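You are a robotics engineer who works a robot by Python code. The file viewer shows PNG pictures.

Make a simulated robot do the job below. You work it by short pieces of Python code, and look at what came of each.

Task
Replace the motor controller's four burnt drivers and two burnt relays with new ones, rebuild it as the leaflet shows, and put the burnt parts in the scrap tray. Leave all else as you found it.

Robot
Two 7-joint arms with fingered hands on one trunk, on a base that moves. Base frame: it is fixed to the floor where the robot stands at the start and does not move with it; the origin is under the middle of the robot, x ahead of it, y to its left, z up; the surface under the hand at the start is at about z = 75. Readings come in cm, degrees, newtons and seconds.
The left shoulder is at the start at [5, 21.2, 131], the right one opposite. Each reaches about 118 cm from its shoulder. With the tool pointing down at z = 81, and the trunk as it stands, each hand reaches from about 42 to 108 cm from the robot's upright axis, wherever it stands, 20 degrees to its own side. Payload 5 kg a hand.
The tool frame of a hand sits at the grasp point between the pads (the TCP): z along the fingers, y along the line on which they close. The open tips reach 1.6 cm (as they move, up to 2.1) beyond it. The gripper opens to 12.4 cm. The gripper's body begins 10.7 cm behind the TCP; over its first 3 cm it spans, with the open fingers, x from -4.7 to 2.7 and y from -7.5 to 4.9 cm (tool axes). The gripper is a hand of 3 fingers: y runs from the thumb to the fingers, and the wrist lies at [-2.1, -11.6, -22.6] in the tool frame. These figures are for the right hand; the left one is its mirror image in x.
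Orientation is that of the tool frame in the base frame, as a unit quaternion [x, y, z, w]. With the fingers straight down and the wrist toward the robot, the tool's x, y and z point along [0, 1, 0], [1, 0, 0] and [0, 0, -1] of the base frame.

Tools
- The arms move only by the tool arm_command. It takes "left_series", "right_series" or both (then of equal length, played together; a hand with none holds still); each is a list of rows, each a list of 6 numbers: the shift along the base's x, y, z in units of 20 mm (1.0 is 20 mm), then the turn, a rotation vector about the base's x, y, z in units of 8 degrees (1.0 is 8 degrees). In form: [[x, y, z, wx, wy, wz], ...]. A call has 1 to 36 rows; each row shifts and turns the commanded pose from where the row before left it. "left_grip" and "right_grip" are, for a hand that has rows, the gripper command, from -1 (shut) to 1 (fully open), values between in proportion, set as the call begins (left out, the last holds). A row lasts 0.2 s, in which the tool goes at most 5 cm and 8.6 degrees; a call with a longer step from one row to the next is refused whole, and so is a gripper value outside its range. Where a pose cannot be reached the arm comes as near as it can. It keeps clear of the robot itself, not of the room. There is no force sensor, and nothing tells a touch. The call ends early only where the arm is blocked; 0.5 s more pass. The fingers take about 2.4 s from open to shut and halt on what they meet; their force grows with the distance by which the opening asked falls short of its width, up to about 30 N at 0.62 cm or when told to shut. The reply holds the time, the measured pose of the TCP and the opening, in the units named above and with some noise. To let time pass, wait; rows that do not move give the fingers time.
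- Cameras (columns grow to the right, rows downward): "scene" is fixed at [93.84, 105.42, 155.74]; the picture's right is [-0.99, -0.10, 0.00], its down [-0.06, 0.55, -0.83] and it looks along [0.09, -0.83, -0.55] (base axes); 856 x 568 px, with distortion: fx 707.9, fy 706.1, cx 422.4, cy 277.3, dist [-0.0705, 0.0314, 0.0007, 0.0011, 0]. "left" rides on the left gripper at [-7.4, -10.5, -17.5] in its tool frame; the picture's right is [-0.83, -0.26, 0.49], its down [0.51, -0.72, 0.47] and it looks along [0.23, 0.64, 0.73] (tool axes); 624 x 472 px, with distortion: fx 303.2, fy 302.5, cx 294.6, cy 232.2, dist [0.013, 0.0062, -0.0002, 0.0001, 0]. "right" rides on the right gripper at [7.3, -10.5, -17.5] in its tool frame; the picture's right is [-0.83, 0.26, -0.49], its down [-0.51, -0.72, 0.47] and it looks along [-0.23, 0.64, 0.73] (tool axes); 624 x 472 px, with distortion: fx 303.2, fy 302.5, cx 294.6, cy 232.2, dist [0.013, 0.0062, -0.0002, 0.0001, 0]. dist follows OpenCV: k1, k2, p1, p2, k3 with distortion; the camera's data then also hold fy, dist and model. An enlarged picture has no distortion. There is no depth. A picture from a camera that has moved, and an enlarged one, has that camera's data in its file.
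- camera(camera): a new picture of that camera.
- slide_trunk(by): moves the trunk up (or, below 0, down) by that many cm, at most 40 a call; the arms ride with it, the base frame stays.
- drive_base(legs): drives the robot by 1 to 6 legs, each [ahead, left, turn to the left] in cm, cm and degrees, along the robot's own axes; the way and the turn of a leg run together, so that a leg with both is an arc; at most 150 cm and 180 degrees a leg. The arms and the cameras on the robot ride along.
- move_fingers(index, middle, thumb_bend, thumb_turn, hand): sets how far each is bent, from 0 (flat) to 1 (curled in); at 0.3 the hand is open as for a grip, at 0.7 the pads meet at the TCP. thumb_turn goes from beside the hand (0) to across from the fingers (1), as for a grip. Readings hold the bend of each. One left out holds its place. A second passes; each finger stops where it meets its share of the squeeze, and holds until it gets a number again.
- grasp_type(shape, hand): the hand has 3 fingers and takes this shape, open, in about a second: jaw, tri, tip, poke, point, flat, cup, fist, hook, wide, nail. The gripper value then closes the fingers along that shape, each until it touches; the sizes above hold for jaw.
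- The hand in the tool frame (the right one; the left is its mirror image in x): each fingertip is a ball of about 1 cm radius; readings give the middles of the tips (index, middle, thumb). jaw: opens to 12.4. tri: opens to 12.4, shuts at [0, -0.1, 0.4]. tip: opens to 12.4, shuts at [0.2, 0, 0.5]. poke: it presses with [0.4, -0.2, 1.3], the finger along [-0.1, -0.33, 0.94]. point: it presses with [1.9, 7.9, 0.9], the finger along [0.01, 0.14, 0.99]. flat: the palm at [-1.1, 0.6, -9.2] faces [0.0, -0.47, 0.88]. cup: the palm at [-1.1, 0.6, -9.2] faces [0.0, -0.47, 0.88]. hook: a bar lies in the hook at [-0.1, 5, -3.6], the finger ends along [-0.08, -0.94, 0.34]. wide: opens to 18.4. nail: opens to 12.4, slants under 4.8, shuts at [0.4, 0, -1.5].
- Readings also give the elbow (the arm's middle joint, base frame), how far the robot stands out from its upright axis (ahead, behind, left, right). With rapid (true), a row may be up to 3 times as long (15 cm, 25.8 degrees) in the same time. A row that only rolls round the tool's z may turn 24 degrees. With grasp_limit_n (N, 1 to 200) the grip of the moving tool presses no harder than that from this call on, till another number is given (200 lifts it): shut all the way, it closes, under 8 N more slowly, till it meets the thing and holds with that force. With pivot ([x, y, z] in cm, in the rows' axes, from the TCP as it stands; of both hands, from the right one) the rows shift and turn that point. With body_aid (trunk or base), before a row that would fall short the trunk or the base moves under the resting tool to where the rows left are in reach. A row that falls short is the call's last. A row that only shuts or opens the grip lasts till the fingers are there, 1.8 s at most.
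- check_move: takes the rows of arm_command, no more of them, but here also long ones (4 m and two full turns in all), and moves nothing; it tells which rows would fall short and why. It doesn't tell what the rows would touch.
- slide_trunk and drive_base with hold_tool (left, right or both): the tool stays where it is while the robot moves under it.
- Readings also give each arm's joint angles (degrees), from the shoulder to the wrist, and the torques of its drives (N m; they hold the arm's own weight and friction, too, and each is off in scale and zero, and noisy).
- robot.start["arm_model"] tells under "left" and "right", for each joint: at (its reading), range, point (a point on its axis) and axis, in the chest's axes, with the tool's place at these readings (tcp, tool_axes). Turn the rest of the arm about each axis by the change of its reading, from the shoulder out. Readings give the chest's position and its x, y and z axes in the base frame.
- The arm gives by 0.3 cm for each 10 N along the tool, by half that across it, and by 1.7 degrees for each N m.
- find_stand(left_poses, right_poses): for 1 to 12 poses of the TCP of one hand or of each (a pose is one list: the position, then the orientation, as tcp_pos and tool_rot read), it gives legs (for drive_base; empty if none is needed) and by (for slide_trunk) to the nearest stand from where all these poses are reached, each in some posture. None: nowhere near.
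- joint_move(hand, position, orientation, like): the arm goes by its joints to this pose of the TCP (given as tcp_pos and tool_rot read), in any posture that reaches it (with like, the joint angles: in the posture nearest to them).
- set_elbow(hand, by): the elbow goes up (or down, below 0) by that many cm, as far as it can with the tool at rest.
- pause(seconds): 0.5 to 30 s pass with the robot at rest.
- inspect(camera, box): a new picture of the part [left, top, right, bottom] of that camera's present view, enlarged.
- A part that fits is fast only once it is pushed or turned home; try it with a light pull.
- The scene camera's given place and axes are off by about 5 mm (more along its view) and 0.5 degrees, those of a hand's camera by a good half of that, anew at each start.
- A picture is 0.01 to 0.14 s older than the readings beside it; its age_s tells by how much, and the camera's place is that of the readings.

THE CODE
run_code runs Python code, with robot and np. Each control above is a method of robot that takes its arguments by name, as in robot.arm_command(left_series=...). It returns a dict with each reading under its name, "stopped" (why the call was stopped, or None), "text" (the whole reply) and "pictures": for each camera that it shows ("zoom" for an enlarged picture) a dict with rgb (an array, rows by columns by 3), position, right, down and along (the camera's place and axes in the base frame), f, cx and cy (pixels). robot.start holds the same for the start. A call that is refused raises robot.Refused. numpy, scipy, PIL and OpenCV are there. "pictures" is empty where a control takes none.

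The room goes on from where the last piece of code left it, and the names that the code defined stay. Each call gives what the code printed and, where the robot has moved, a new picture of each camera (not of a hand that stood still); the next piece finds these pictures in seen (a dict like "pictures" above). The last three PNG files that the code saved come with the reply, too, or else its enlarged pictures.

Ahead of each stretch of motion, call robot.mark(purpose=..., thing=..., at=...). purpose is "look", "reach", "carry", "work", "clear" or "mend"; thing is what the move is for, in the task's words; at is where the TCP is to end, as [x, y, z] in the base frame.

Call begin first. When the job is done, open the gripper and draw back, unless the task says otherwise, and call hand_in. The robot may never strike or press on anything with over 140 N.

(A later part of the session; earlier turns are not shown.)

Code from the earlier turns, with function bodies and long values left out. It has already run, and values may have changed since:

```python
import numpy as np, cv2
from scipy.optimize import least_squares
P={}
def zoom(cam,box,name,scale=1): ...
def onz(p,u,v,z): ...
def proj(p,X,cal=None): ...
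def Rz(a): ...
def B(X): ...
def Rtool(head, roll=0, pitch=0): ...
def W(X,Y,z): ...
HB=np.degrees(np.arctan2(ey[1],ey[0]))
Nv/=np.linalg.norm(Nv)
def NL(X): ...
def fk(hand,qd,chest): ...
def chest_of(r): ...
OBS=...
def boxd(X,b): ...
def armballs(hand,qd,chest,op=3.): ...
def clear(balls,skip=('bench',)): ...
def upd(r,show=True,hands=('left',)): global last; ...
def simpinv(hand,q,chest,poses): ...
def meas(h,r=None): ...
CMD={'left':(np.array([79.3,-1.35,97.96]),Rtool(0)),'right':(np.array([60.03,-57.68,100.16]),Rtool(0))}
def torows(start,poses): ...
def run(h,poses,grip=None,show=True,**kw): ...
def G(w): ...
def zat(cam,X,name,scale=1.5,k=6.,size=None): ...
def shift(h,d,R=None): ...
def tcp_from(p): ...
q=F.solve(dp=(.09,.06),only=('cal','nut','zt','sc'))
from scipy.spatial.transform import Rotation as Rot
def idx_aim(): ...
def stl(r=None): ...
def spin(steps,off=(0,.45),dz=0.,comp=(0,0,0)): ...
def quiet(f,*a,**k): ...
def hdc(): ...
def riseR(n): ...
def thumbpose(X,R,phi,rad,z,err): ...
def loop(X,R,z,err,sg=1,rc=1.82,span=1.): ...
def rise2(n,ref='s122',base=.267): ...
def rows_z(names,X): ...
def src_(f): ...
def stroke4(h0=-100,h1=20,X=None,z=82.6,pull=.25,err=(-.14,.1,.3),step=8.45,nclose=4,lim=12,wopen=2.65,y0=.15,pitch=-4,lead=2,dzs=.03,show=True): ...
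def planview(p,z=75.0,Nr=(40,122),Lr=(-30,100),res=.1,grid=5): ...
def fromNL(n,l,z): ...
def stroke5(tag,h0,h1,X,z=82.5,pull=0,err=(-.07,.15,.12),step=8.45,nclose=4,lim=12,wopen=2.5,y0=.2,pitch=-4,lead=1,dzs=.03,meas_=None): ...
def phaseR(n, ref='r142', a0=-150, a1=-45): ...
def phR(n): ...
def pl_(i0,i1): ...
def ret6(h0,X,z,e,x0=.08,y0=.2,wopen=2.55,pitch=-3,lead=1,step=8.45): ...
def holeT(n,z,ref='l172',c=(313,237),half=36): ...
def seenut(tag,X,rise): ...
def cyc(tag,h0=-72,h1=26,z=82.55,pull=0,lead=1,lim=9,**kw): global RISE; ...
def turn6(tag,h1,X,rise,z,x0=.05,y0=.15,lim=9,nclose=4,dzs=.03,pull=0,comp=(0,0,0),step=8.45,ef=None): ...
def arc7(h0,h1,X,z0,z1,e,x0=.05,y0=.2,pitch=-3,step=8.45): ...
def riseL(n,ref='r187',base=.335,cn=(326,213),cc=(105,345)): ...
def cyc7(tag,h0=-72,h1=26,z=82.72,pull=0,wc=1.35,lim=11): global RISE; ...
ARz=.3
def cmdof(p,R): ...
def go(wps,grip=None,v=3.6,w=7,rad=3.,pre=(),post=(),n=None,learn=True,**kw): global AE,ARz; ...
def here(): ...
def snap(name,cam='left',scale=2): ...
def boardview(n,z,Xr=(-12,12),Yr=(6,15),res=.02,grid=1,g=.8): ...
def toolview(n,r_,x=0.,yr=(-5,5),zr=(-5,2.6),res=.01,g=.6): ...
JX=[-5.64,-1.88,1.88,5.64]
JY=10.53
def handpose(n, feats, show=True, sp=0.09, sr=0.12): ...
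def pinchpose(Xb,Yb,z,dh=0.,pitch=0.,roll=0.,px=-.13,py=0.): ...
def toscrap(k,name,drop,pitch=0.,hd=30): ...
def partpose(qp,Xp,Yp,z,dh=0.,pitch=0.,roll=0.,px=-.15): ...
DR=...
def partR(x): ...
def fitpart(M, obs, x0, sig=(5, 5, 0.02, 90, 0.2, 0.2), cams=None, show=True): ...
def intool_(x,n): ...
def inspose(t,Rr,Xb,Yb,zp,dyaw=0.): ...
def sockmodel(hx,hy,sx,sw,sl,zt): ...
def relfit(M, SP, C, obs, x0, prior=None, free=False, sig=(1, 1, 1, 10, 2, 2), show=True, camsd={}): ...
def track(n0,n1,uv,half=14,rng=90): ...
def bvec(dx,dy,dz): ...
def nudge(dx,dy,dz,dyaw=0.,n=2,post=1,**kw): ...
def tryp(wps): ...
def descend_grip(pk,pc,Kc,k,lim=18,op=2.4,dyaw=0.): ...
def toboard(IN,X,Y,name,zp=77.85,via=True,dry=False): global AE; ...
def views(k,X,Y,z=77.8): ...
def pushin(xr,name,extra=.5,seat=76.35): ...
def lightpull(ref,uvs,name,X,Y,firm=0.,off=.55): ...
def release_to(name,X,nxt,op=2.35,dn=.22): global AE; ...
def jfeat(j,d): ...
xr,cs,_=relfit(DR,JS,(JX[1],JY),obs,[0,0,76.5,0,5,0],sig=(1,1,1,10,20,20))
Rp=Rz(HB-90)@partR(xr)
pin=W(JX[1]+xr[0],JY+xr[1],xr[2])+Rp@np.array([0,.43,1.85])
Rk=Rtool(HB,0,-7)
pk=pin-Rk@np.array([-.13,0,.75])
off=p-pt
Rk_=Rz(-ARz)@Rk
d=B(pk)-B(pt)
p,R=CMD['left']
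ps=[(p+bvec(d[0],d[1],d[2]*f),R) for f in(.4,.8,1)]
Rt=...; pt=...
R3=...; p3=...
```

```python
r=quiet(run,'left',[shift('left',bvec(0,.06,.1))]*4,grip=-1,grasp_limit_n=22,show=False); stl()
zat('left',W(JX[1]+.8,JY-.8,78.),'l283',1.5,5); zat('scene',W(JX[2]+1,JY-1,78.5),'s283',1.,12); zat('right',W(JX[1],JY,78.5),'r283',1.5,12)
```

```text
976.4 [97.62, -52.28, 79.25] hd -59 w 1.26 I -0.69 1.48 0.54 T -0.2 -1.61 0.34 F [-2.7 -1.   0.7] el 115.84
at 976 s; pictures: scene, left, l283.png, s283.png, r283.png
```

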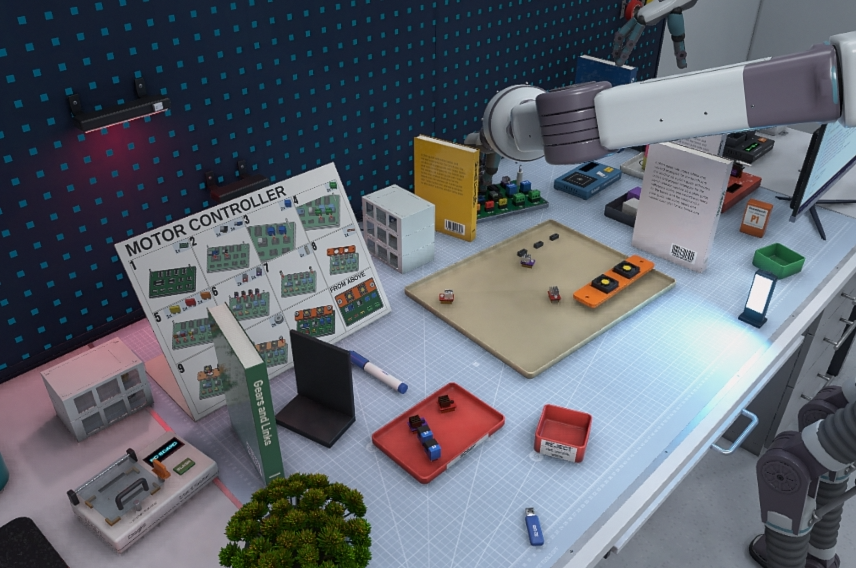

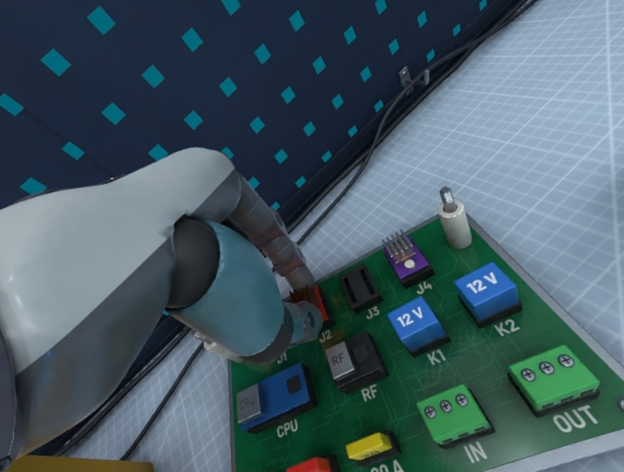

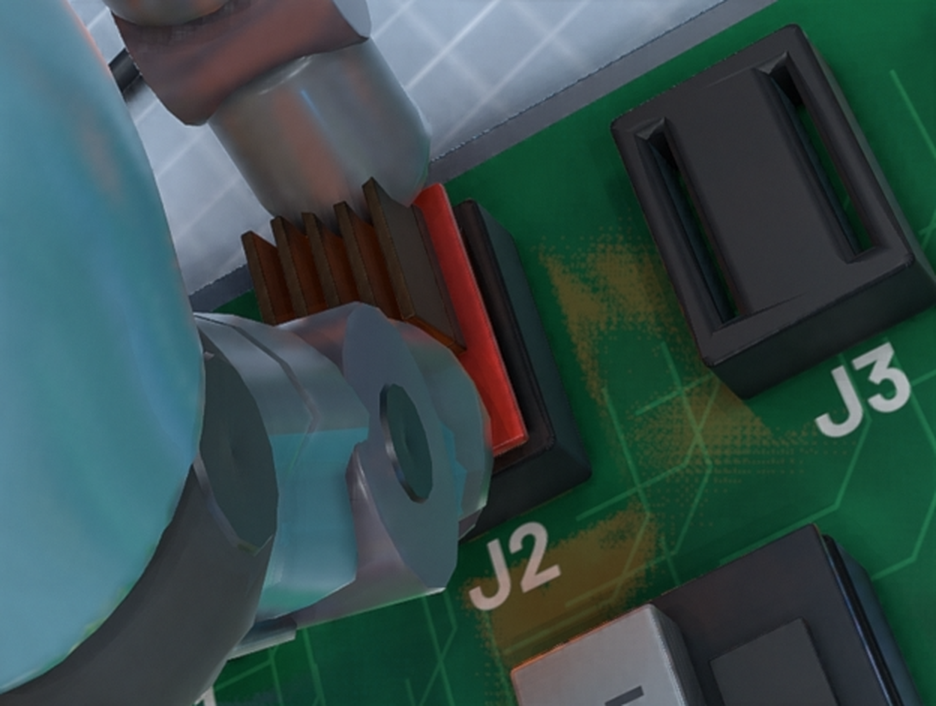

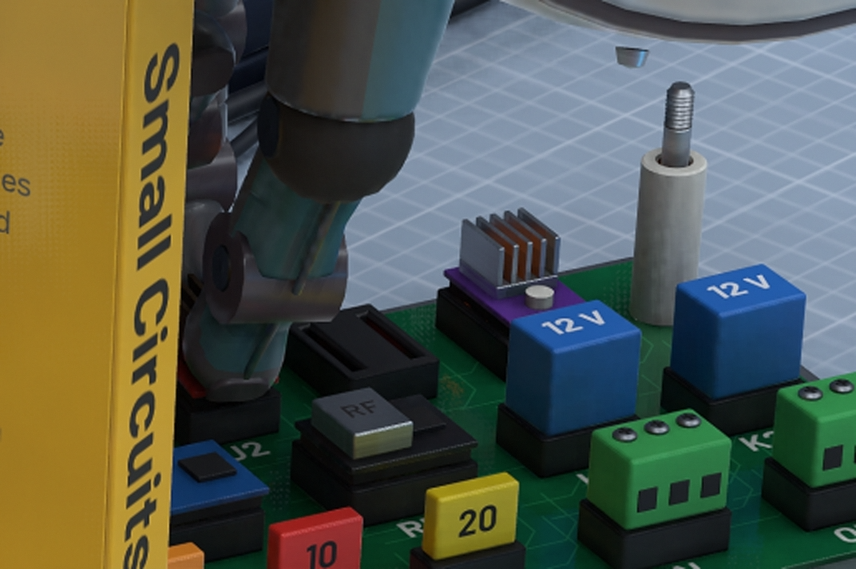

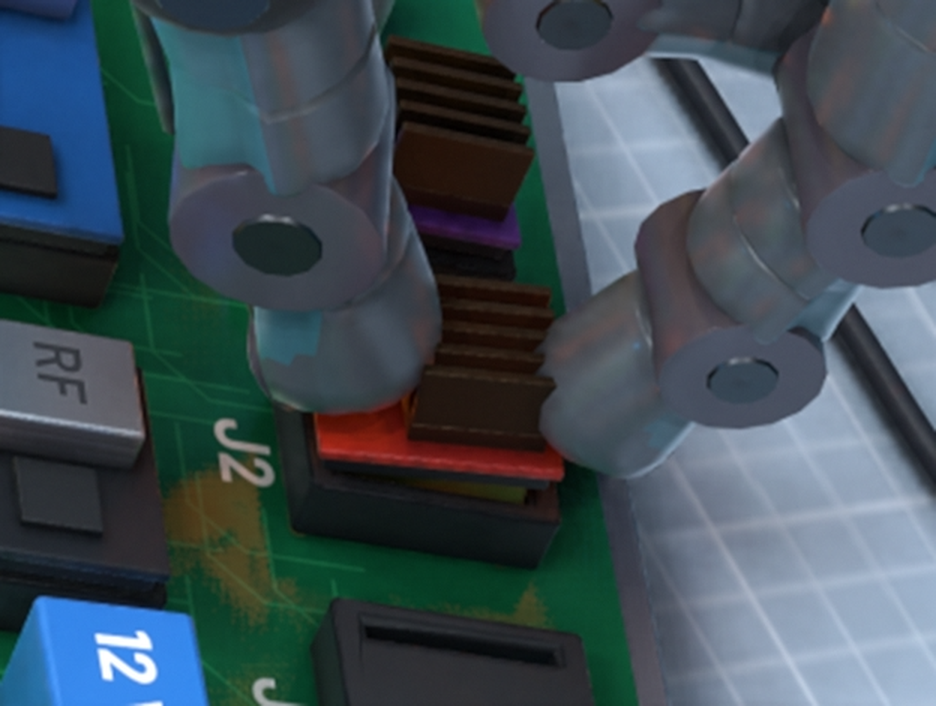

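```python
robot.mark(purpose='work',thing='burnt driver J2',at=list(np.round(here()[0]+[0,0,2],1)))
p,R=CMD['left']; off=p-meas('left')[0]; piv=W(JX[1],JY+.6,76.9)+off; ax=-bvec(1,0,0)
ps=[]
for a,u in((3,.22),(6,.6),(7,1.2),(7,1.9)):
    Q=Rot.from_rotvec(ax*np.radians(a)).as_matrix(); ps.append((piv+Q@(p-piv)+bvec(-.15,0,u),Q@R))
print([np.round(B(x[0]-off),2) for x in ps], np.round(ps[-1][1][:,2],3))
r=quiet(run,'left',ps,show=False); stl()
zat('scene',W(JX[2]+1,JY-1,78.5),'s284',1.,12); zat('right',W(JX[1],JY,78.5),'r284',1.5,12); zat('left',W(JX[1]+.8,JY-.8,79.),'l284',1.5,5)
print([np.round(track('s277','s284',uv,rng=12)[0]-uv,1) for uv in [(680,95),(655,428),(570,325)]])
```

```text
[array([-2.27, 10.9 , 79.49]), array([-2.27, 11.02, 79.87]), array([-2.27, 11.06, 80.48]), array([-2.27, 11.06, 81.18])] [-0.001 -0.    -1.   ]
977.7 [97.74, -52.55, 81.28] hd -59 w 1.19 I -0.31 1.28 0.52 T 0.2 -1.64 0.32 F [ 0.3 -0.4 -0.5] el 117.88
[array([0.1, 0. ]), array([-0.,  0.]), array([ 0., -0.])]
at 978 s; pictures: scene, left, s284.png, r284.png, l284.png
```

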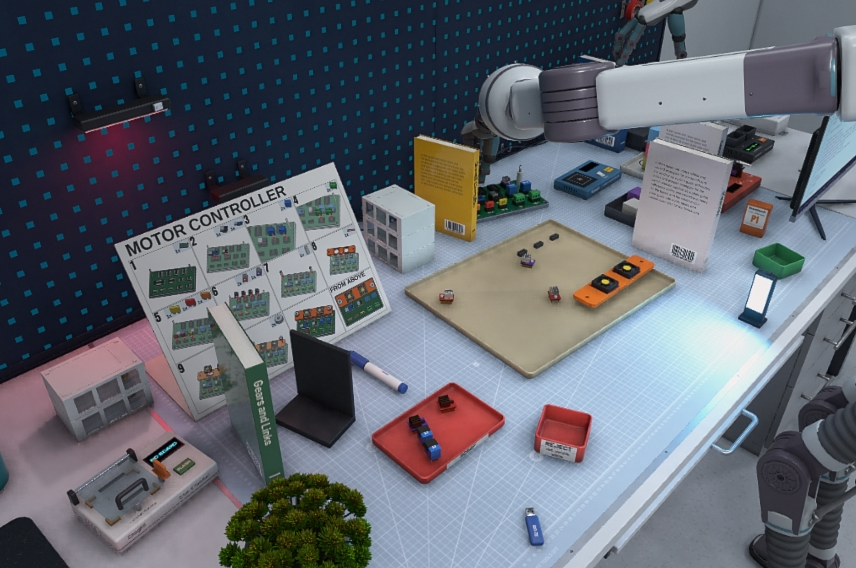

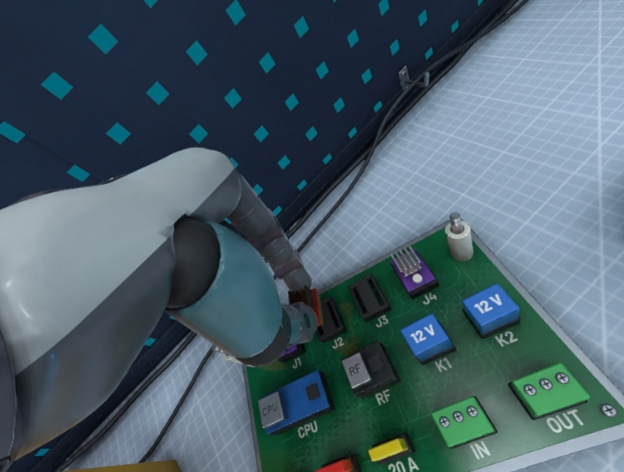

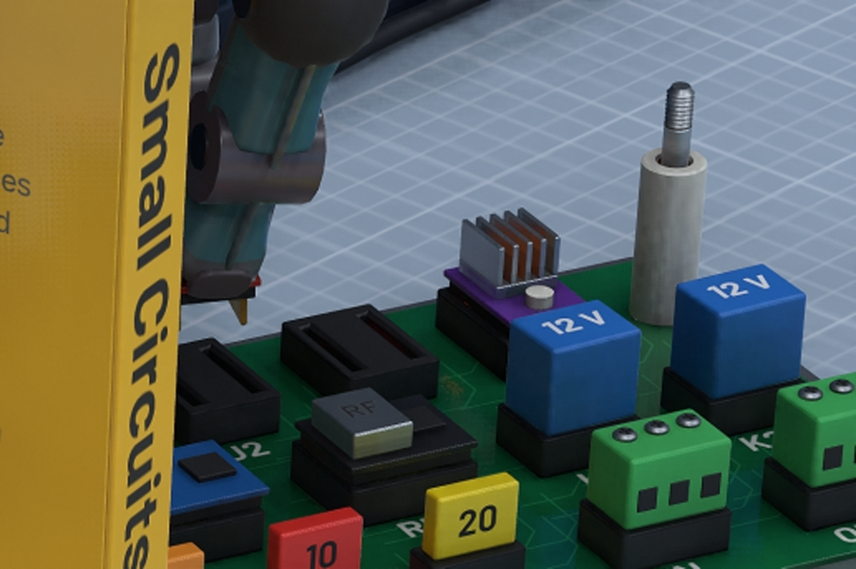

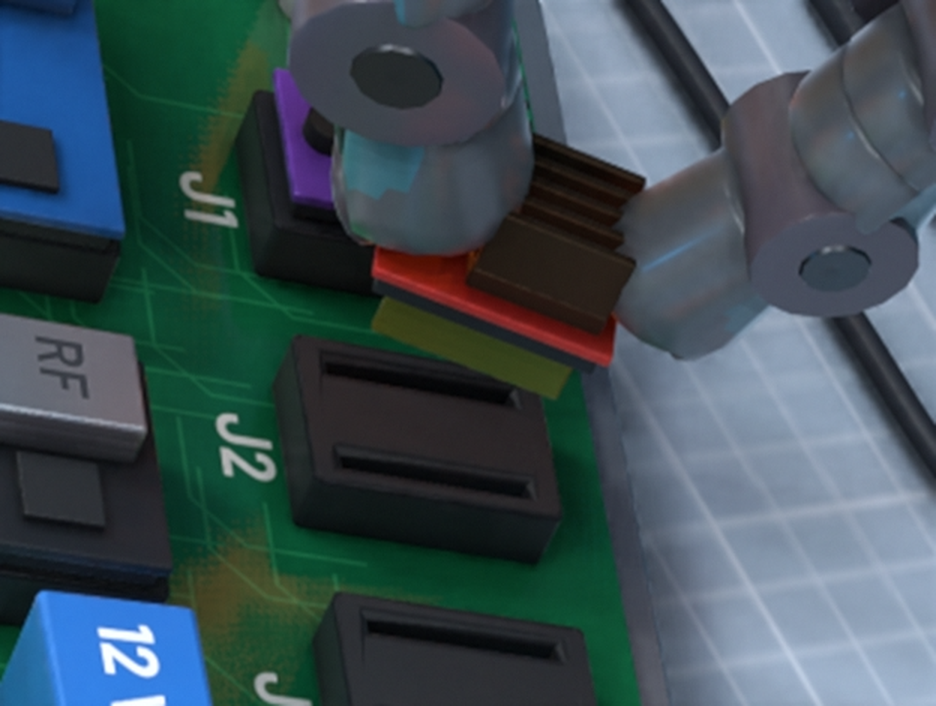

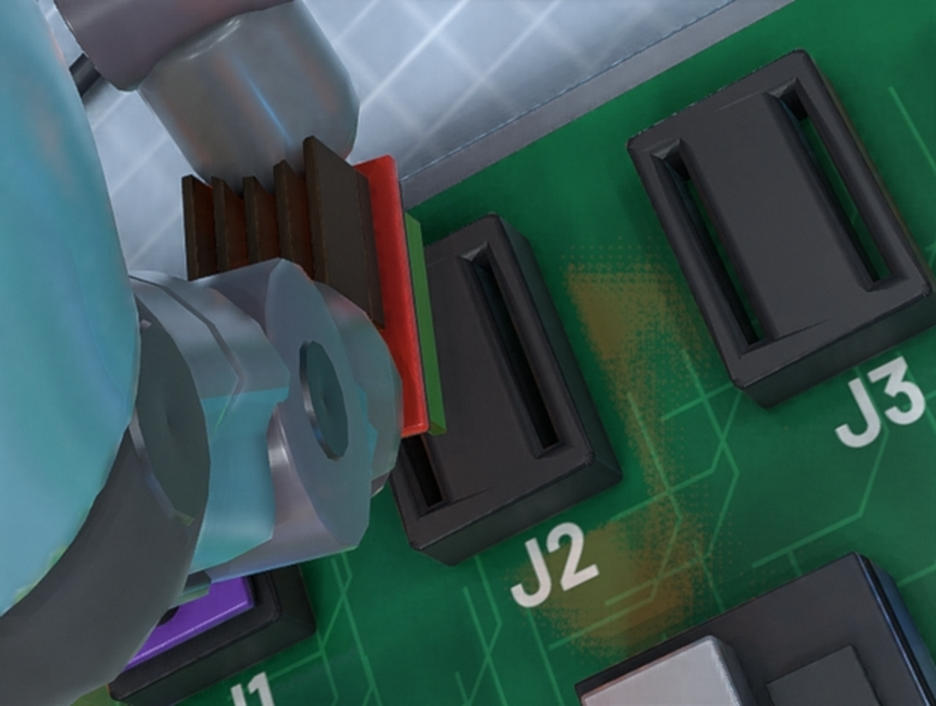

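```python
xx=fitpart(DR,{'l284':{'hsBR':(312,136),'hsBL':(182,178),'pcbBR':(391,155),'pcbFR':(427,426),'pBR':(420,219),'pFR':(445,430),'hbFR':(382,327)},'r284':{'pcbFR':(373,271),'pcbBR':(612,359),'hsBR':(635,264),'hsFR':(508,218),'hbBR':(600,333),'hbFR':(469,285),'pFR':(371,328),'pBR':(553,400)}},[*W(JX[1],JY,78.4),HB-100,0,0],sig=(5,5,5,90,10,10),cams={'r284':.2})
t,Rr=intool_(xx,'l284')
r=toscrap(4,'burnt driver J2',float(np.clip(t[2],2.55,2.8))+.03,0)
```

```text
part [  97.62  -52.05   78.53 -160.71   -1.92   -0.29] +- [0.06 0.03 0.11 0.45 0.43 0.57] off [ 0.   -0.    0.12 -0.13] res [[-0.02, -0.02, 0.01, -0.03, -0.01, -0.01, -0.04, -0.02, -0.01, 0.05, 0.01, 0.01, 0.05, 0.02], [0.04, 0.01, 0.02, 0.0, 0.03, 0.0, -0.05, -0.06, -0.04, 0.05, -0.06, 0.03, 0.01, 0.01, 0.04, -0.05]]
  in tool: pins [ 0.15 -0.37  2.79]  at 2.2 up [ 0.13 -0.29  0.59]  yaw -11.8  up axis [-0.007  0.036 -0.999]
rows 23 clear (np.float64(4.0), 'wall') row 0 q [  82.   94. -105.  112.   30.  -62.  120.]
   err [ 0.01  0.36 -0.52] [-0.26  0.02  0.19]
983.3 [97.54, 25.66, 78.12] hd 30 w 1.22 I -0.31 1.28 0.52 T -0.03 -1.76 0.26 F [ 1.3 -0.3  0.8] el 130.42
985.0 [97.53, 25.67, 78.12] hd 30 w 2.87 I -0.2 2.34 0.46 T -0.04 -2.4 0.29 F [ 1.2 -0.1  0.7] el 130.42
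at 985 s; pictures: scene, left, s_scrap4.png
```

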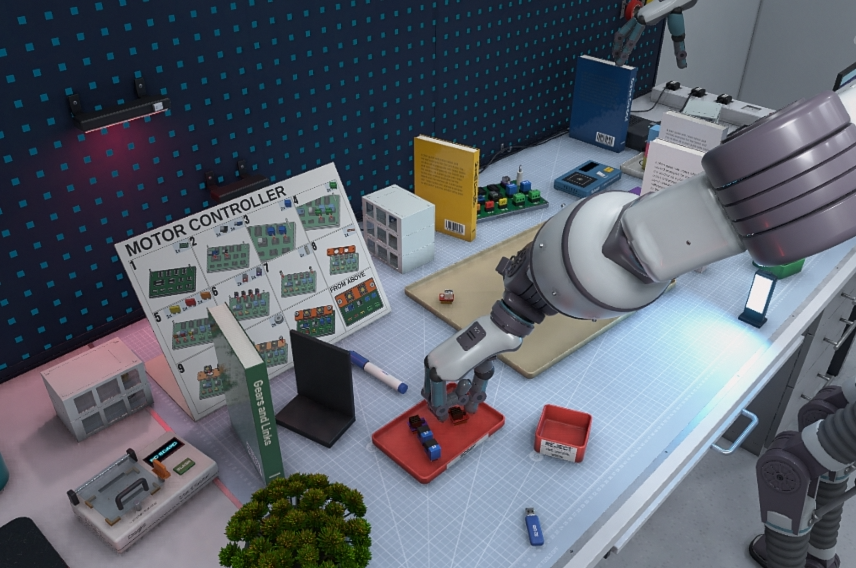

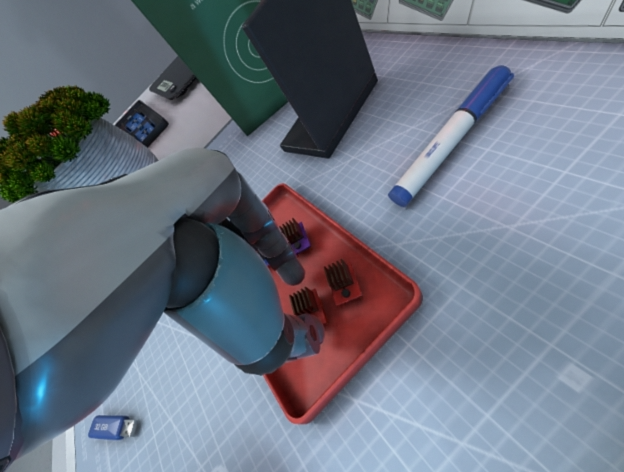

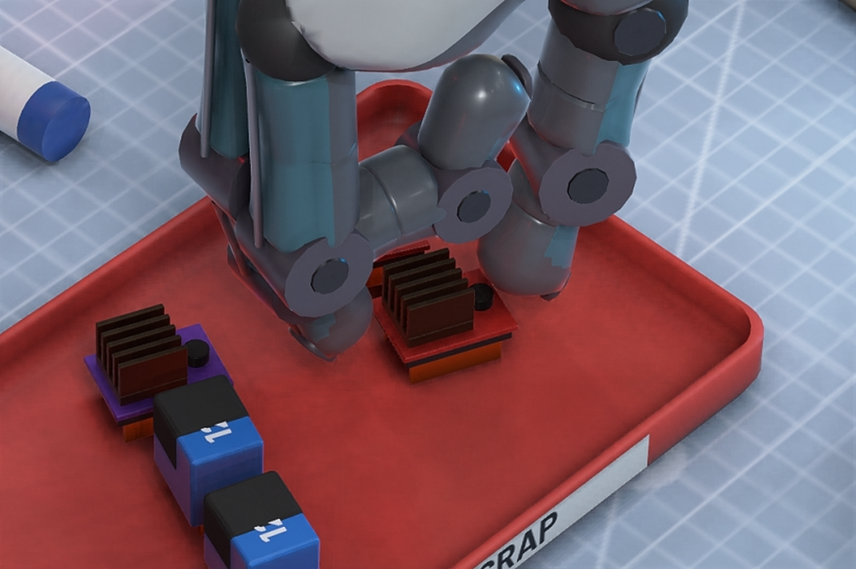

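```python
print([ (np.round(j['range'],0).tolist()) for j in robot.start['arm_model']['left']['joints']] if 'joints' in robot.start['arm_model']['left'] else robot.start['arm_model']['left'].keys())
print(OBS); print(np.round(last['left_joint angles']))
p0,R0=here()
pk,Rk=partpose(q['R1'],0,.43,77.9,3,0,0,px=-.1); print(pk,toNL(pk) if 'toNL' in globals() else NL(pk))
wps=[(p0+[0,0,8],R0),(np.array([99,10,89.]),Rtool(-30)),(np.array([100,0,88.]),Rtool(-100)),(pk+[0,0,7],Rtool(-160)),(pk+[0,0,3],Rk),(pk,Rk)]
ps=go(wps,dry=True,v=4,w=8)
c=chest_of(last); qs=simpinv('left',np.array(last['left_joint angles']),c,ps)
for qq in qs[::3]+[qs[-1]] if isinstance(qs,list) else list(qs[::3])+[qs[-1]]:
    pp,RR,pts,_=fk('left',qq,c); print(np.round(qq),np.round(pp,1),'el',np.round(pts[3],0),clear(armballs('left',qq,c,3.))[0])
print(robot.check_move(left_series=torows(CMD['left'],ps))['text'])
```

```text
dict_keys(['at', 'range', 'point', 'axis', 'slides', 'tcp', 'tool_axes'])
{'monitor': ((42.5, 49), (-58, -5), 115.5), 'wbook': ((52.5, 69.7), (12, 16), 99.7), 'wbook2': ((61, 81), (-13, -6.5), 99), 'blue': ((99, 117), (-30, -24), 99), 'wall': ((118.5, 130), (-100, 200), 200), 'lamp': ((33, 39), (22, 27), 87), 'drawers': ((95, 108), (49.5, 60.5), 87.5), 'leaflet': ((88, 104), (69, 113), 102), 'gbook': ((65, 84), (108, 114), 99), 'bookend': ((69, 82), (92, 95), 89), 'bench': ((29, 120), (-100, 200), 75), 'ybook0': ((94.4, 98.2), (38.38625, 41.641749999999995), 96.5), 'ybook1': ((98.2, 102.0), (39.25075, 42.506249999999994), 96.5), 'ybook2': ((102.0, 105.8), (40.115249999999996, 43.370749999999994), 96.5), 'ybook3': ((105.80000000000001, 109.60000000000001), (40.97975, 44.23525), 96.5)}
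[  79.   94. -102.  112.   30.  -61.  120.]
[101.395  -6.651  77.9  ] [81.721 60.389 77.9  ]
rows 30 clear (np.float64(-3.4), 'leaflet') row 29 q [  85.   52.  -85.   59.  113.  -92. -130.]
[  80.   96. -101.  114.   31.  -63.  118.] [97.5 25.3 80.2] el [ 69.  51. 131.] (np.float64(9.2), 'bookend')
[ 83. 100. -95. 119.  34. -61. 103.] [97.8 22.2 87.2] el [ 66.  53. 133.] (np.float64(9.0), 'bookend')
[ 82.  99. -93. 119.  36. -48.  83.] [98.4 16.1 88.3] el [ 67.  52. 133.] (np.float64(12.3), 'bookend')
[ 82.  97. -89. 116.  47. -37.  56.] [98.9 10.  89.4] el [ 69.  51. 132.] (np.float64(13.1), 'leaflet')
[ 80.  93. -86. 109.  75. -29.  12.] [99.3  6.4 89.2] el [ 70.  49. 131.] (np.float64(10.5), 'leaflet')
[ 81.  88. -84. 101. 106. -34. -35.] [99.6  3.1 88.9] el [ 73.  46. 129.] (np.float64(9.5), 'leaflet')
[ 82.  81. -82.  92. 120. -49. -65.] [100.   -0.2  88.5] el [ 77.  42. 126.] (np.float64(9.1), 'leaflet')
[ 83.  72. -81.  82. 123. -65. -86.] [100.5  -2.9  87.3] el [ 80.  36. 123.] (np.float64(5.0), 'leaflet')
[  86.   63.  -81.   73.  121.  -81. -104.] [101.   -5.5  86.1] el [ 82.  30. 121.] (np.float64(-0.2), 'leaflet')
[  87.   55.  -84.   64.  115.  -92. -124.] [101.4  -7.   82.6] el [ 84.  23. 119.] (np.float64(-2.0), 'leaflet')
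[  85.   52.  -85.   59.  113.  -92. -130.] [101.4  -7.   78.4] el [ 84.  21. 117.] (np.float64(-3.4), 'leaflet')
every row is in reach
left fingertips at the last pose, as now bent (base frame): [[99.0, -6.7, 77.4], [102.0, -7.9, 83.8], [103.7, -6.5, 77.7]]
at 985 s; pictures: scene
```

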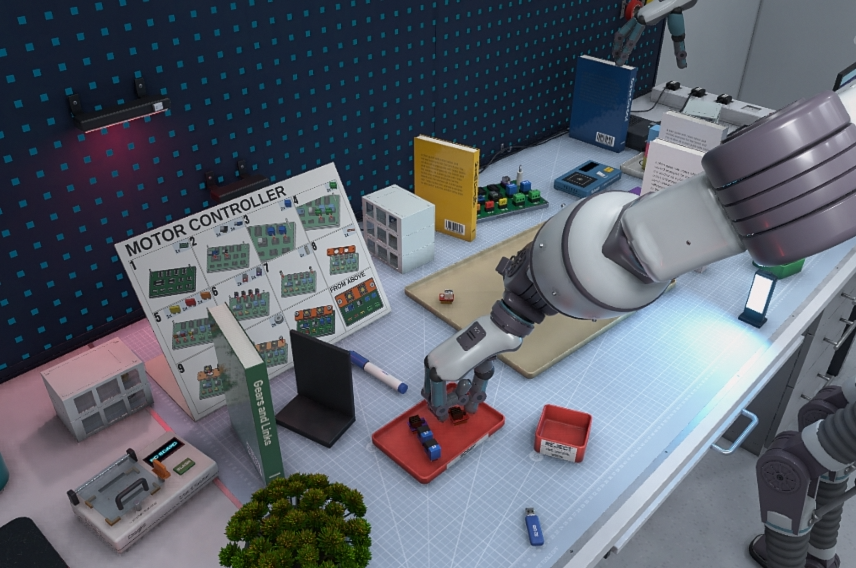

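```python
print(robot.start['arm_model']['left']['range'])
P['sfull']=dict(robot.camera(camera='scene')['pictures']['scene'],cam='scene')
z=zoom('scene',[100,130,460,430],'sleaf',1.5)
qq=qs[-1]
for c_,r_ in armballs('left',qq,c,3.): print(np.round(NL(c_),1),r_, round(boxd(c_,OBS['leaflet'])-r_,1), round(boxd(c_,OBS['drawers'])-r_,1))
```

```text
[[-66.0, 170.0], [-23.0, 147.0], [-147.0, 147.0], [2.0, 144.0], [-164.0, 164.0], [-115.0, 115.0], [-172.0, 172.0]]
[ 26.2  42.1 128.1] 7 65.3 73.2
[ 29.7  46.  126.5] 7 60.3 69.2
[ 33.1  50.  124.9] 7 55.4 65.3
[ 36.6  53.9 123.4] 7 50.7 61.5
[ 40.   57.9 121.8] 7 46.1 57.8
[ 43.5  61.9 120.2] 7 41.6 54.0
[ 46.9  65.8 118.7] 7 37.4 50.5
[ 50.4  69.8 117.1] 7 33.5 47.3
[ 54.5  69.5 115.5] 6.5 29.6 43.5
[ 58.6  69.2 113.9] 6 25.7 39.8
[ 62.7  68.9 112.3] 6.5 20.8 35.0
[ 66.9  68.6 110.6] 7.5 15.3 29.8
[ 71.   68.3 109. ] 8 10.4 25.2
[ 75.1  68.  107.4] 8 6.0 21.1
[ 79.2  67.8 105.8] 7.5 2.2 17.7
[ 83.3  67.5 104.2] 6 -0.6 15.5
[ 87.4  67.2 102.6] 5 -3.0 13.1
[84.  72.7 95.9] 2.4 1.6 16.0
[84.7 73.4 97.4] 2.4 0.9 16.8
[ 91.5  66.9 101. ] 5.5 -3.4 9.9
[89.2 64.6 96.6] 4.0 0.4 7.5
[86.1 63.  92.4] 3.3 3.0 7.1
[83.  60.5 89.9] 3 6.9 9.3
[80.5 58.  87.4] 2.6 10.7 11.9
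[85.4 63.7 87.4] 2.4 3.5 7.7
[84.7 63.  83.9] 1.7 5.2 8.9
[79.5 57.6 82.4] 2.4 11.8 13.1
[83.7 61.9 78.1] 1.2 7.1 10.2
[80.2 58.3 78.1] 1.2 12.0 13.6
at 985 s; pictures: sleaf.png
```

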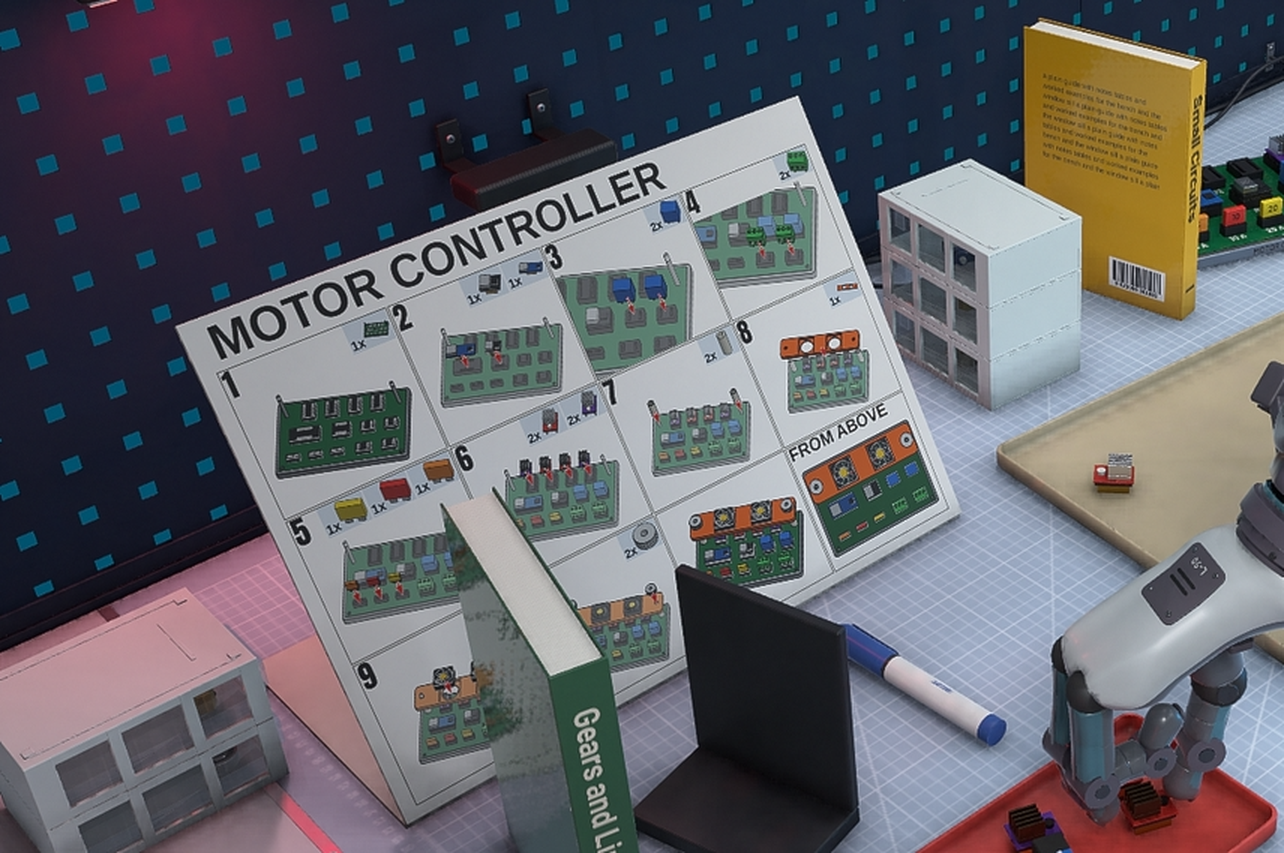

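```python
pic=P['sleaf']; uv=np.array([(962,512),(408,824),(176,326),(798,96)],float)
BRc=onz(pic,*uv[0],75.2); BLc=onz(pic,*uv[1],75.2); print(NL(BRc),NL(BLc))
ex=(BLc-BRc)/np.linalg.norm(BLc-BRc); nb=np.cross(ex,[0,0,1]); nb*=np.sign(nb@Nv[:3] if len(Nv)==3 else nb[:2]@Nv)
def rs(v):
    up=nb*v[0]+np.array([0,0,v[1]]); return (proj(pic,np.array([BLc+up,BRc+up]))-uv[2:]).ravel()
s=least_squares(rs,[10,25]); up=nb*s.x[0]+np.array([0,0,s.x[1]]); print(s.x,s.fun,NL(BRc+up),NL(BLc+up))
LEAF=(BRc,BLc-BRc,up)
def leafd(X):
    o,a,b=LEAF; u=np.clip((X-o)@a/(a@a),0,1); v=np.clip((X-o)@b/(b@b),0,1); return np.linalg.norm(X-o-u*a-v*b)-.4
for qq in qs[-10::3]: print(min((round(leafd(c_)-r_,1),i) for i,(c_,r_) in enumerate(armballs('left',qq,c,3.))))
```

```text
[87.001 70.448 75.2  ] [ 86.248 112.516  75.2  ]
[15.021 26.082] [ 0.37   0.415 -0.349 -0.57 ] [102.019  70.717 101.282] [101.266 112.785 101.282]
(np.float64(13.7), 27)
(np.float64(11.3), 27)
(np.float64(7.8), 19)
(np.float64(3.8), 19)
at 985 s; pictures: none, as the robot has not moved
```

```python
del OBS['leaflet']
for i in range(13): OBS['leaf%d'%i]=((86.2+15.05*i/13,103),(70,113),75.2+26.2*(i+1)/13)
p0,R0=here()
pk,Rk=partpose(q['R1'],0,.43,77.88,8,0,0,px=-.1)
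robot.mark(purpose='reach',thing='new red driver',at=list(np.round(pk,1)))
wps=[(p0+[0,0,7],R0),(np.array([97.5,13,88.]),Rtool(-35)),(np.array([98.5,2,88.]),Rtool(-100)),(pk+[-1,0,7],Rtool(-158)),(pk+[0,0,2.2],Rk)]
ps=go(wps,dry=True,v=4,w=8.3)
print(robot.check_move(left_series=torows(CMD['left'],ps))['text'])
r=go(wps,v=4,w=8.3)
print(np.round(r['left_joint angles']), clear(armballs('left',np.array(r['left_joint angles']),chest_of(r),3.)))
Kc=np.array([*q['R1'][:2],76.5]); zat('left',Kc,'l286',1.5,6); zat('scene',Kc,'s286',1.,14)
```

```text
rows 27 clear (np.float64(3.7), 'leaf11') row 26 q [  83.   54.  -80.   62.  113.  -92. -125.]
every row is in reach
left fingertips at the last pose, as now bent (base frame): [[99.1, -6.9, 79.6], [102.1, -7.7, 86.0], [103.7, -6.2, 79.8]]
rows 27 clear (np.float64(3.7), 'leaf11') row 26 q [  83.   54.  -80.   62.  113.  -92. -125.]
   err [-0.04  0.1  -0.45] [ 0.01 -0.16  0.07]
991.0 [101.33, -6.9, 80.15] hd -170 w 2.85 I -0.2 2.34 0.46 T -0.04 -2.4 0.29 F [-0.3  0.9  0.8] el 117.55
[  84.   54.  -83.   61.  115.  -91. -125.] [(np.float64(3.6), 'leaf10'), (np.float64(3.6), 'leaf11')]
at 991 s; pictures: scene, left, l286.png, s286.png
```

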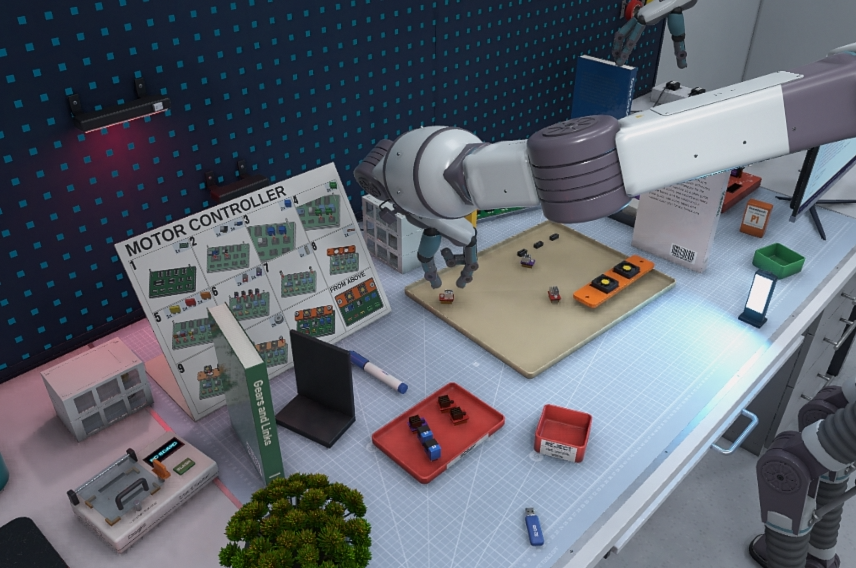

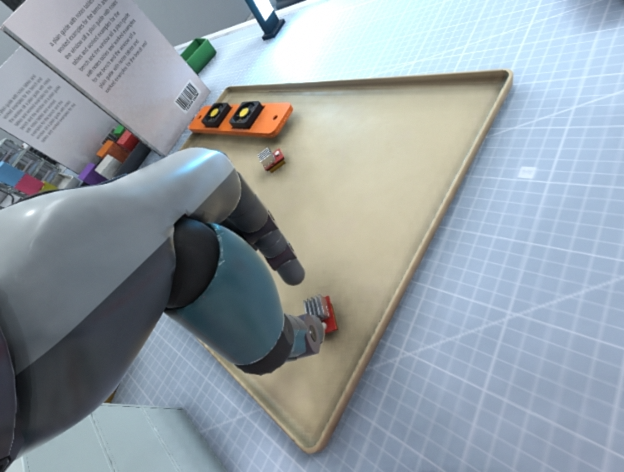

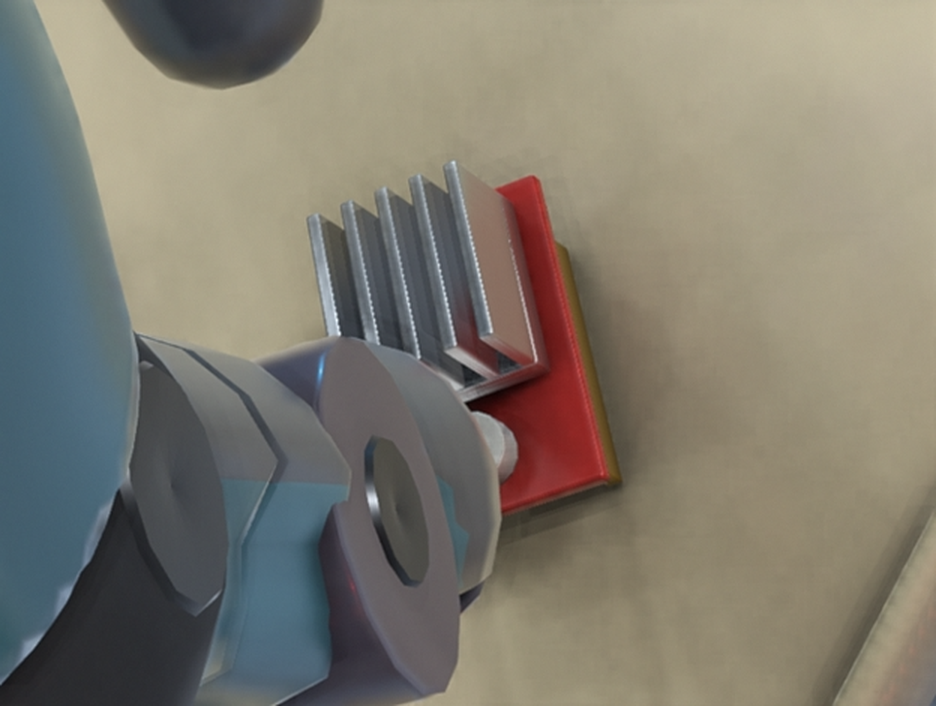

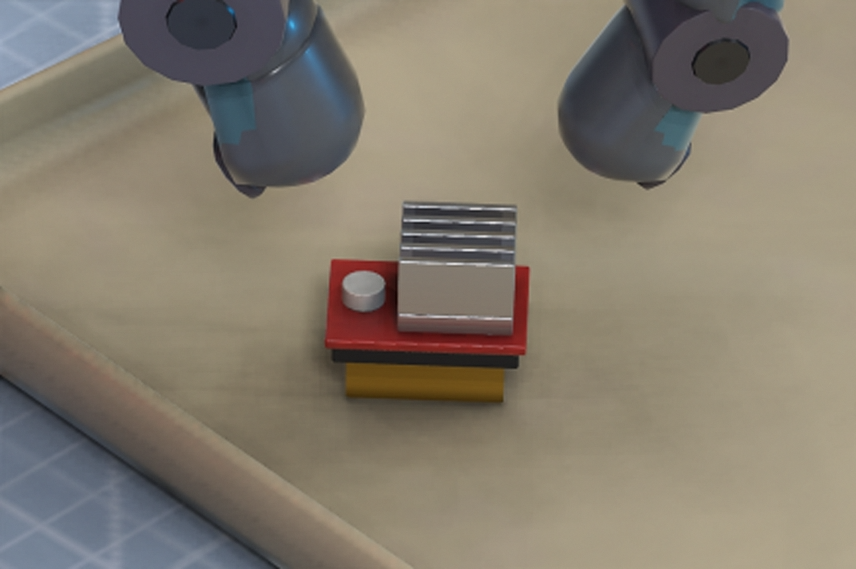

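```python
x=fitpart(DR,{'l286':{'hsBL':(306,216),'hsBR':(456,160),'hsFR':(493,334),'hbFR':(548,372),'pcbBR':(537,175),'pcbFR':(607,478),'pBR':(567,248),'pFR':(622,482)},
 's286':{'hsFR':(400,262),'hsBR':(515,266),'hsFL':(403,201),'hsBL':(517,205),'pcbFR':(326,341),'pcbBR':(526,348),'pcbFL':(332,259),'pcbBL':(529,266),'pFR':(346,399),'pBR':(503,403)}},[*q['R1'][:2],75.14,q['R1'][2],0,0])
t,Rr=intool_(x,'l286'); pc,Rc_=tcp_from('l286')
pk,Rk=partpose(np.array([x[0],x[1],x[3]]),0,.43,77.88,8,0,0,px=-.1); print(pk,pk-pc,pk-here()[0])
assert np.abs((pk-pc)[:2]).max()<.45
descend_grip(pk,pc,Kc,287,20)
```

```text
part [101.73  -6.63  75.14  92.64  -0.02   0.15] +- [0.01 0.01 0.02 0.31 0.17 0.18] off [-0.   -0.   -0.09  0.04] res [[0.03, 0.0, -0.03, 0.01, -0.02, -0.01, 0.04, 0.01, -0.02, -0.01, -0.01, 0.0, 0.0, 0.0, 0.01, -0.01], [-0.0, -0.02, -0.02, -0.02, 0.01, 0.01, -0.0, 0.01, -0.01, 0.02, 0.0, 0.02, -0.01, 0.03, 0.02, 0.03, 0.01, -0.05, 0.01, -0.03]]
  in tool: pins [-0.03 -0.35  4.99]  at 2.2 up [-0.03 -0.35  2.79]  yaw -7.9  up axis [ 0.    -0.001 -1.   ]
[101.321  -6.75   77.88 ] [-0.068 -0.036 -2.254] [-0.031  0.075 -2.249]
992.1 [101.25, -6.63, 77.85] hd -169 w 2.28 I -0.13 2.19 0.53 T 0.02 -2.28 0.26 F [-0.5  0.7  0.8] el 116.73
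994.0 [101.26, -6.64, 77.86] hd -169 w 1.05 I -0.31 1.5 0.44 T 0.13 -1.46 0.26 F [-0.5  1.   0.6] el 116.84
at 994 s; pictures: scene, left, l287a.png, l287.png, s287.png
```

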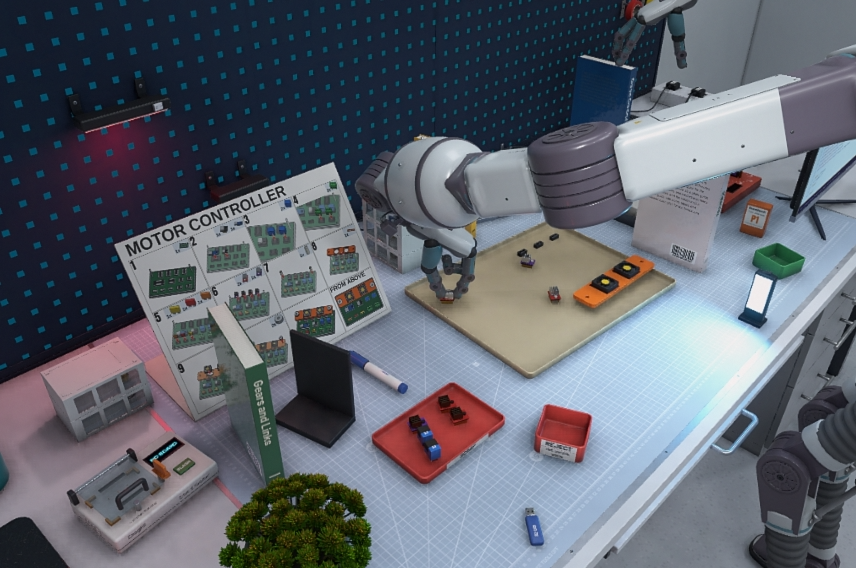

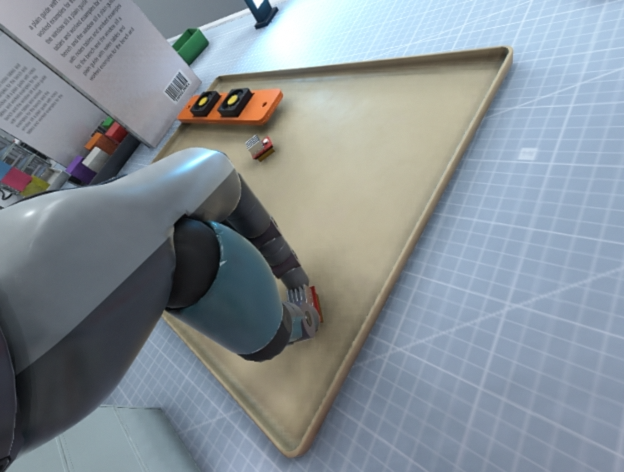

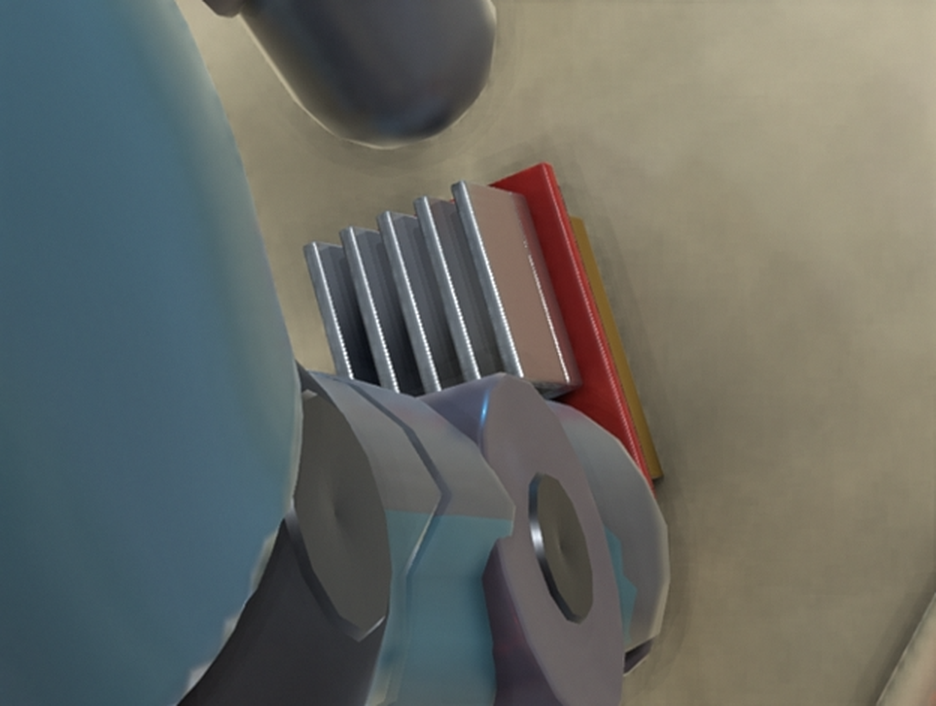

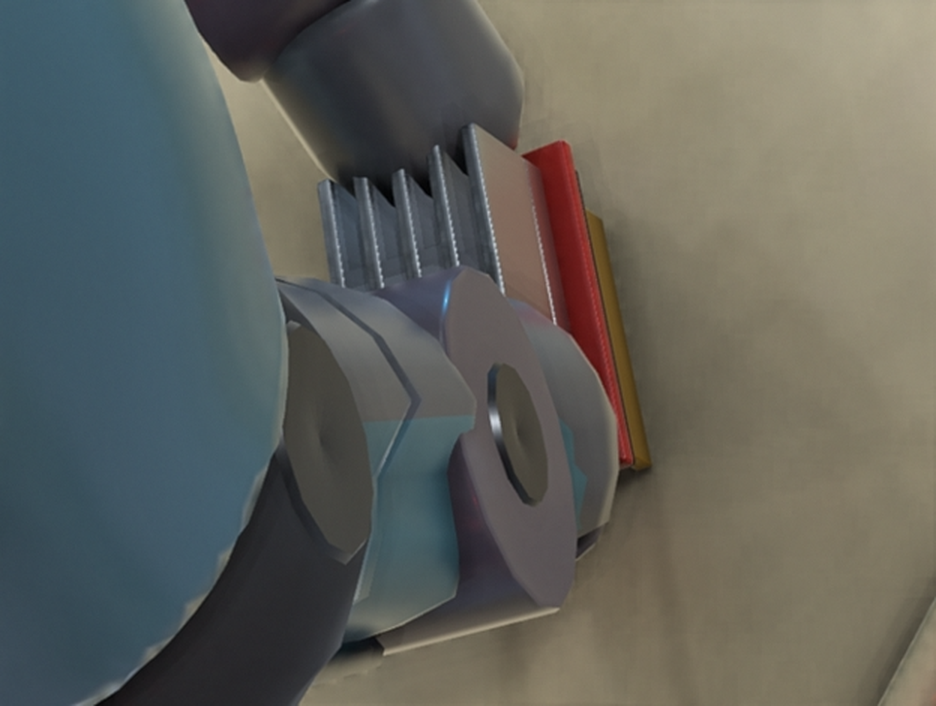

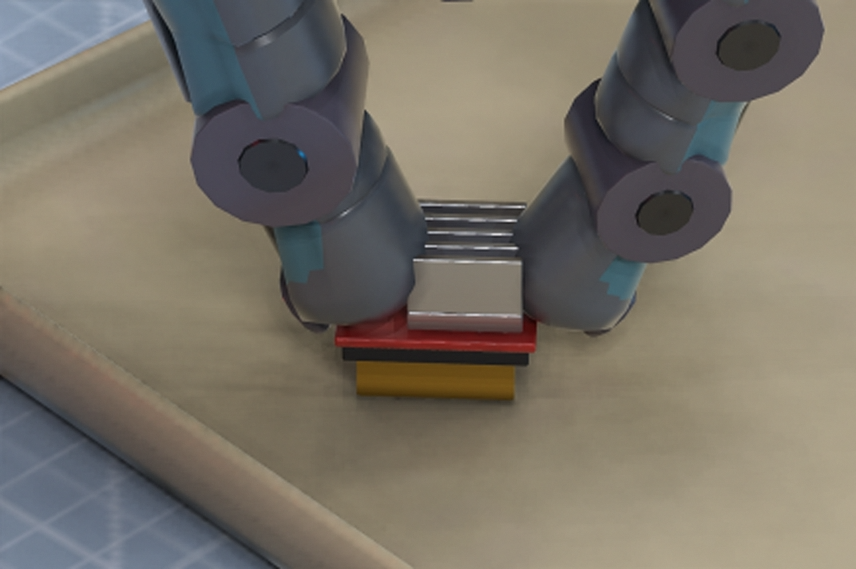

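```python
x=fitpart(DR,{'l287':{'hsBL':(318,183),'hsBR':(474,123),'pcbBR':(567,140),'pcbFR':(632,458),'pBR':(601,216),'pFR':(651,464)},
 's287':{'hsBR':(523,262),'hsFR':(412,259),'hsBL':(527,203),'pcbFR':(335,340),'pcbBR':(536,346),'pFR':(356,395),'pBR':(514,400),'hbFR':(409,329),'hbBR':(522,332)}},[*q['R1'][:2],75.14,q['R1'][2],0,0],sig=(5,5,.03,90,2,2))
t,Rr=intool_(x,'l287'); IN=(t,Rr)
ps=toboard(IN,JX[2],JY,'new red driver',dry=True)
print(robot.check_move(left_series=torows(CMD['left'],ps))['text'])
print([ (np.round(NL(p),0).tolist(),round(hdc(R))) if False else np.round(NL(p),0).tolist() for p,R in ps])
```

```text
part [101.56  -6.49  75.14  92.48   0.42   0.23] +- [0.02 0.02 0.03 0.46 0.41 0.55] off [ 0.   -0.   -0.09 -0.09] res [[0.01, -0.01, -0.02, -0.02, -0.02, -0.01, -0.01, 0.02, 0.01, 0.03, 0.03, 0.01], [0.01, -0.01, -0.03, -0.02, -0.01, -0.01, 0.01, 0.0, 0.01, 0.01, 0.02, -0.03, 0.01, -0.03, -0.0, 0.04, 0.0, 0.05]]
  in tool: pins [ 0.1  -0.26  2.65]  at 2.2 up [ 0.1  -0.28  0.45]  yaw -8.1  up axis [-0.002 -0.01  -1.   ]
TCP board [-1.69 10.17 80.5 ]
rows 22 clear (np.float64(3.4), 'leaf10') row 0 q [ 89.  26. -87.  64.  52. -46.  42.]
every row is in reach
left fingertips at the last pose, as now bent (base frame): [[97.8, -53.2, 79.9], [97.9, -50.8, 87.0], [96.2, -50.7, 80.1]]
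[[82.0, 60.0, 80.0], [82.0, 59.0, 83.0], [82.0, 57.0, 84.0], [82.0, 54.0, 84.0], [83.0, 51.0, 85.0], [83.0, 48.0, 85.0], [83.0, 45.0, 85.0], [83.0, 42.0, 86.0], [83.0, 39.0, 86.0], [84.0, 36.0, 87.0], [84.0, 33.0, 87.0], [85.0, 31.0, 87.0], [87.0, 29.0, 87.0], [90.0, 28.0, 87.0], [94.0, 27.0, 87.0], [97.0, 26.0, 87.0], [101.0, 25.0, 87.0], [104.0, 24.0, 87.0], [107.0, 23.0, 86.0], [108.0, 23.0, 82.0], [108.0, 23.0, 81.0], [108.0, 23.0, 81.0]]
at 994 s; pictures: scene
```

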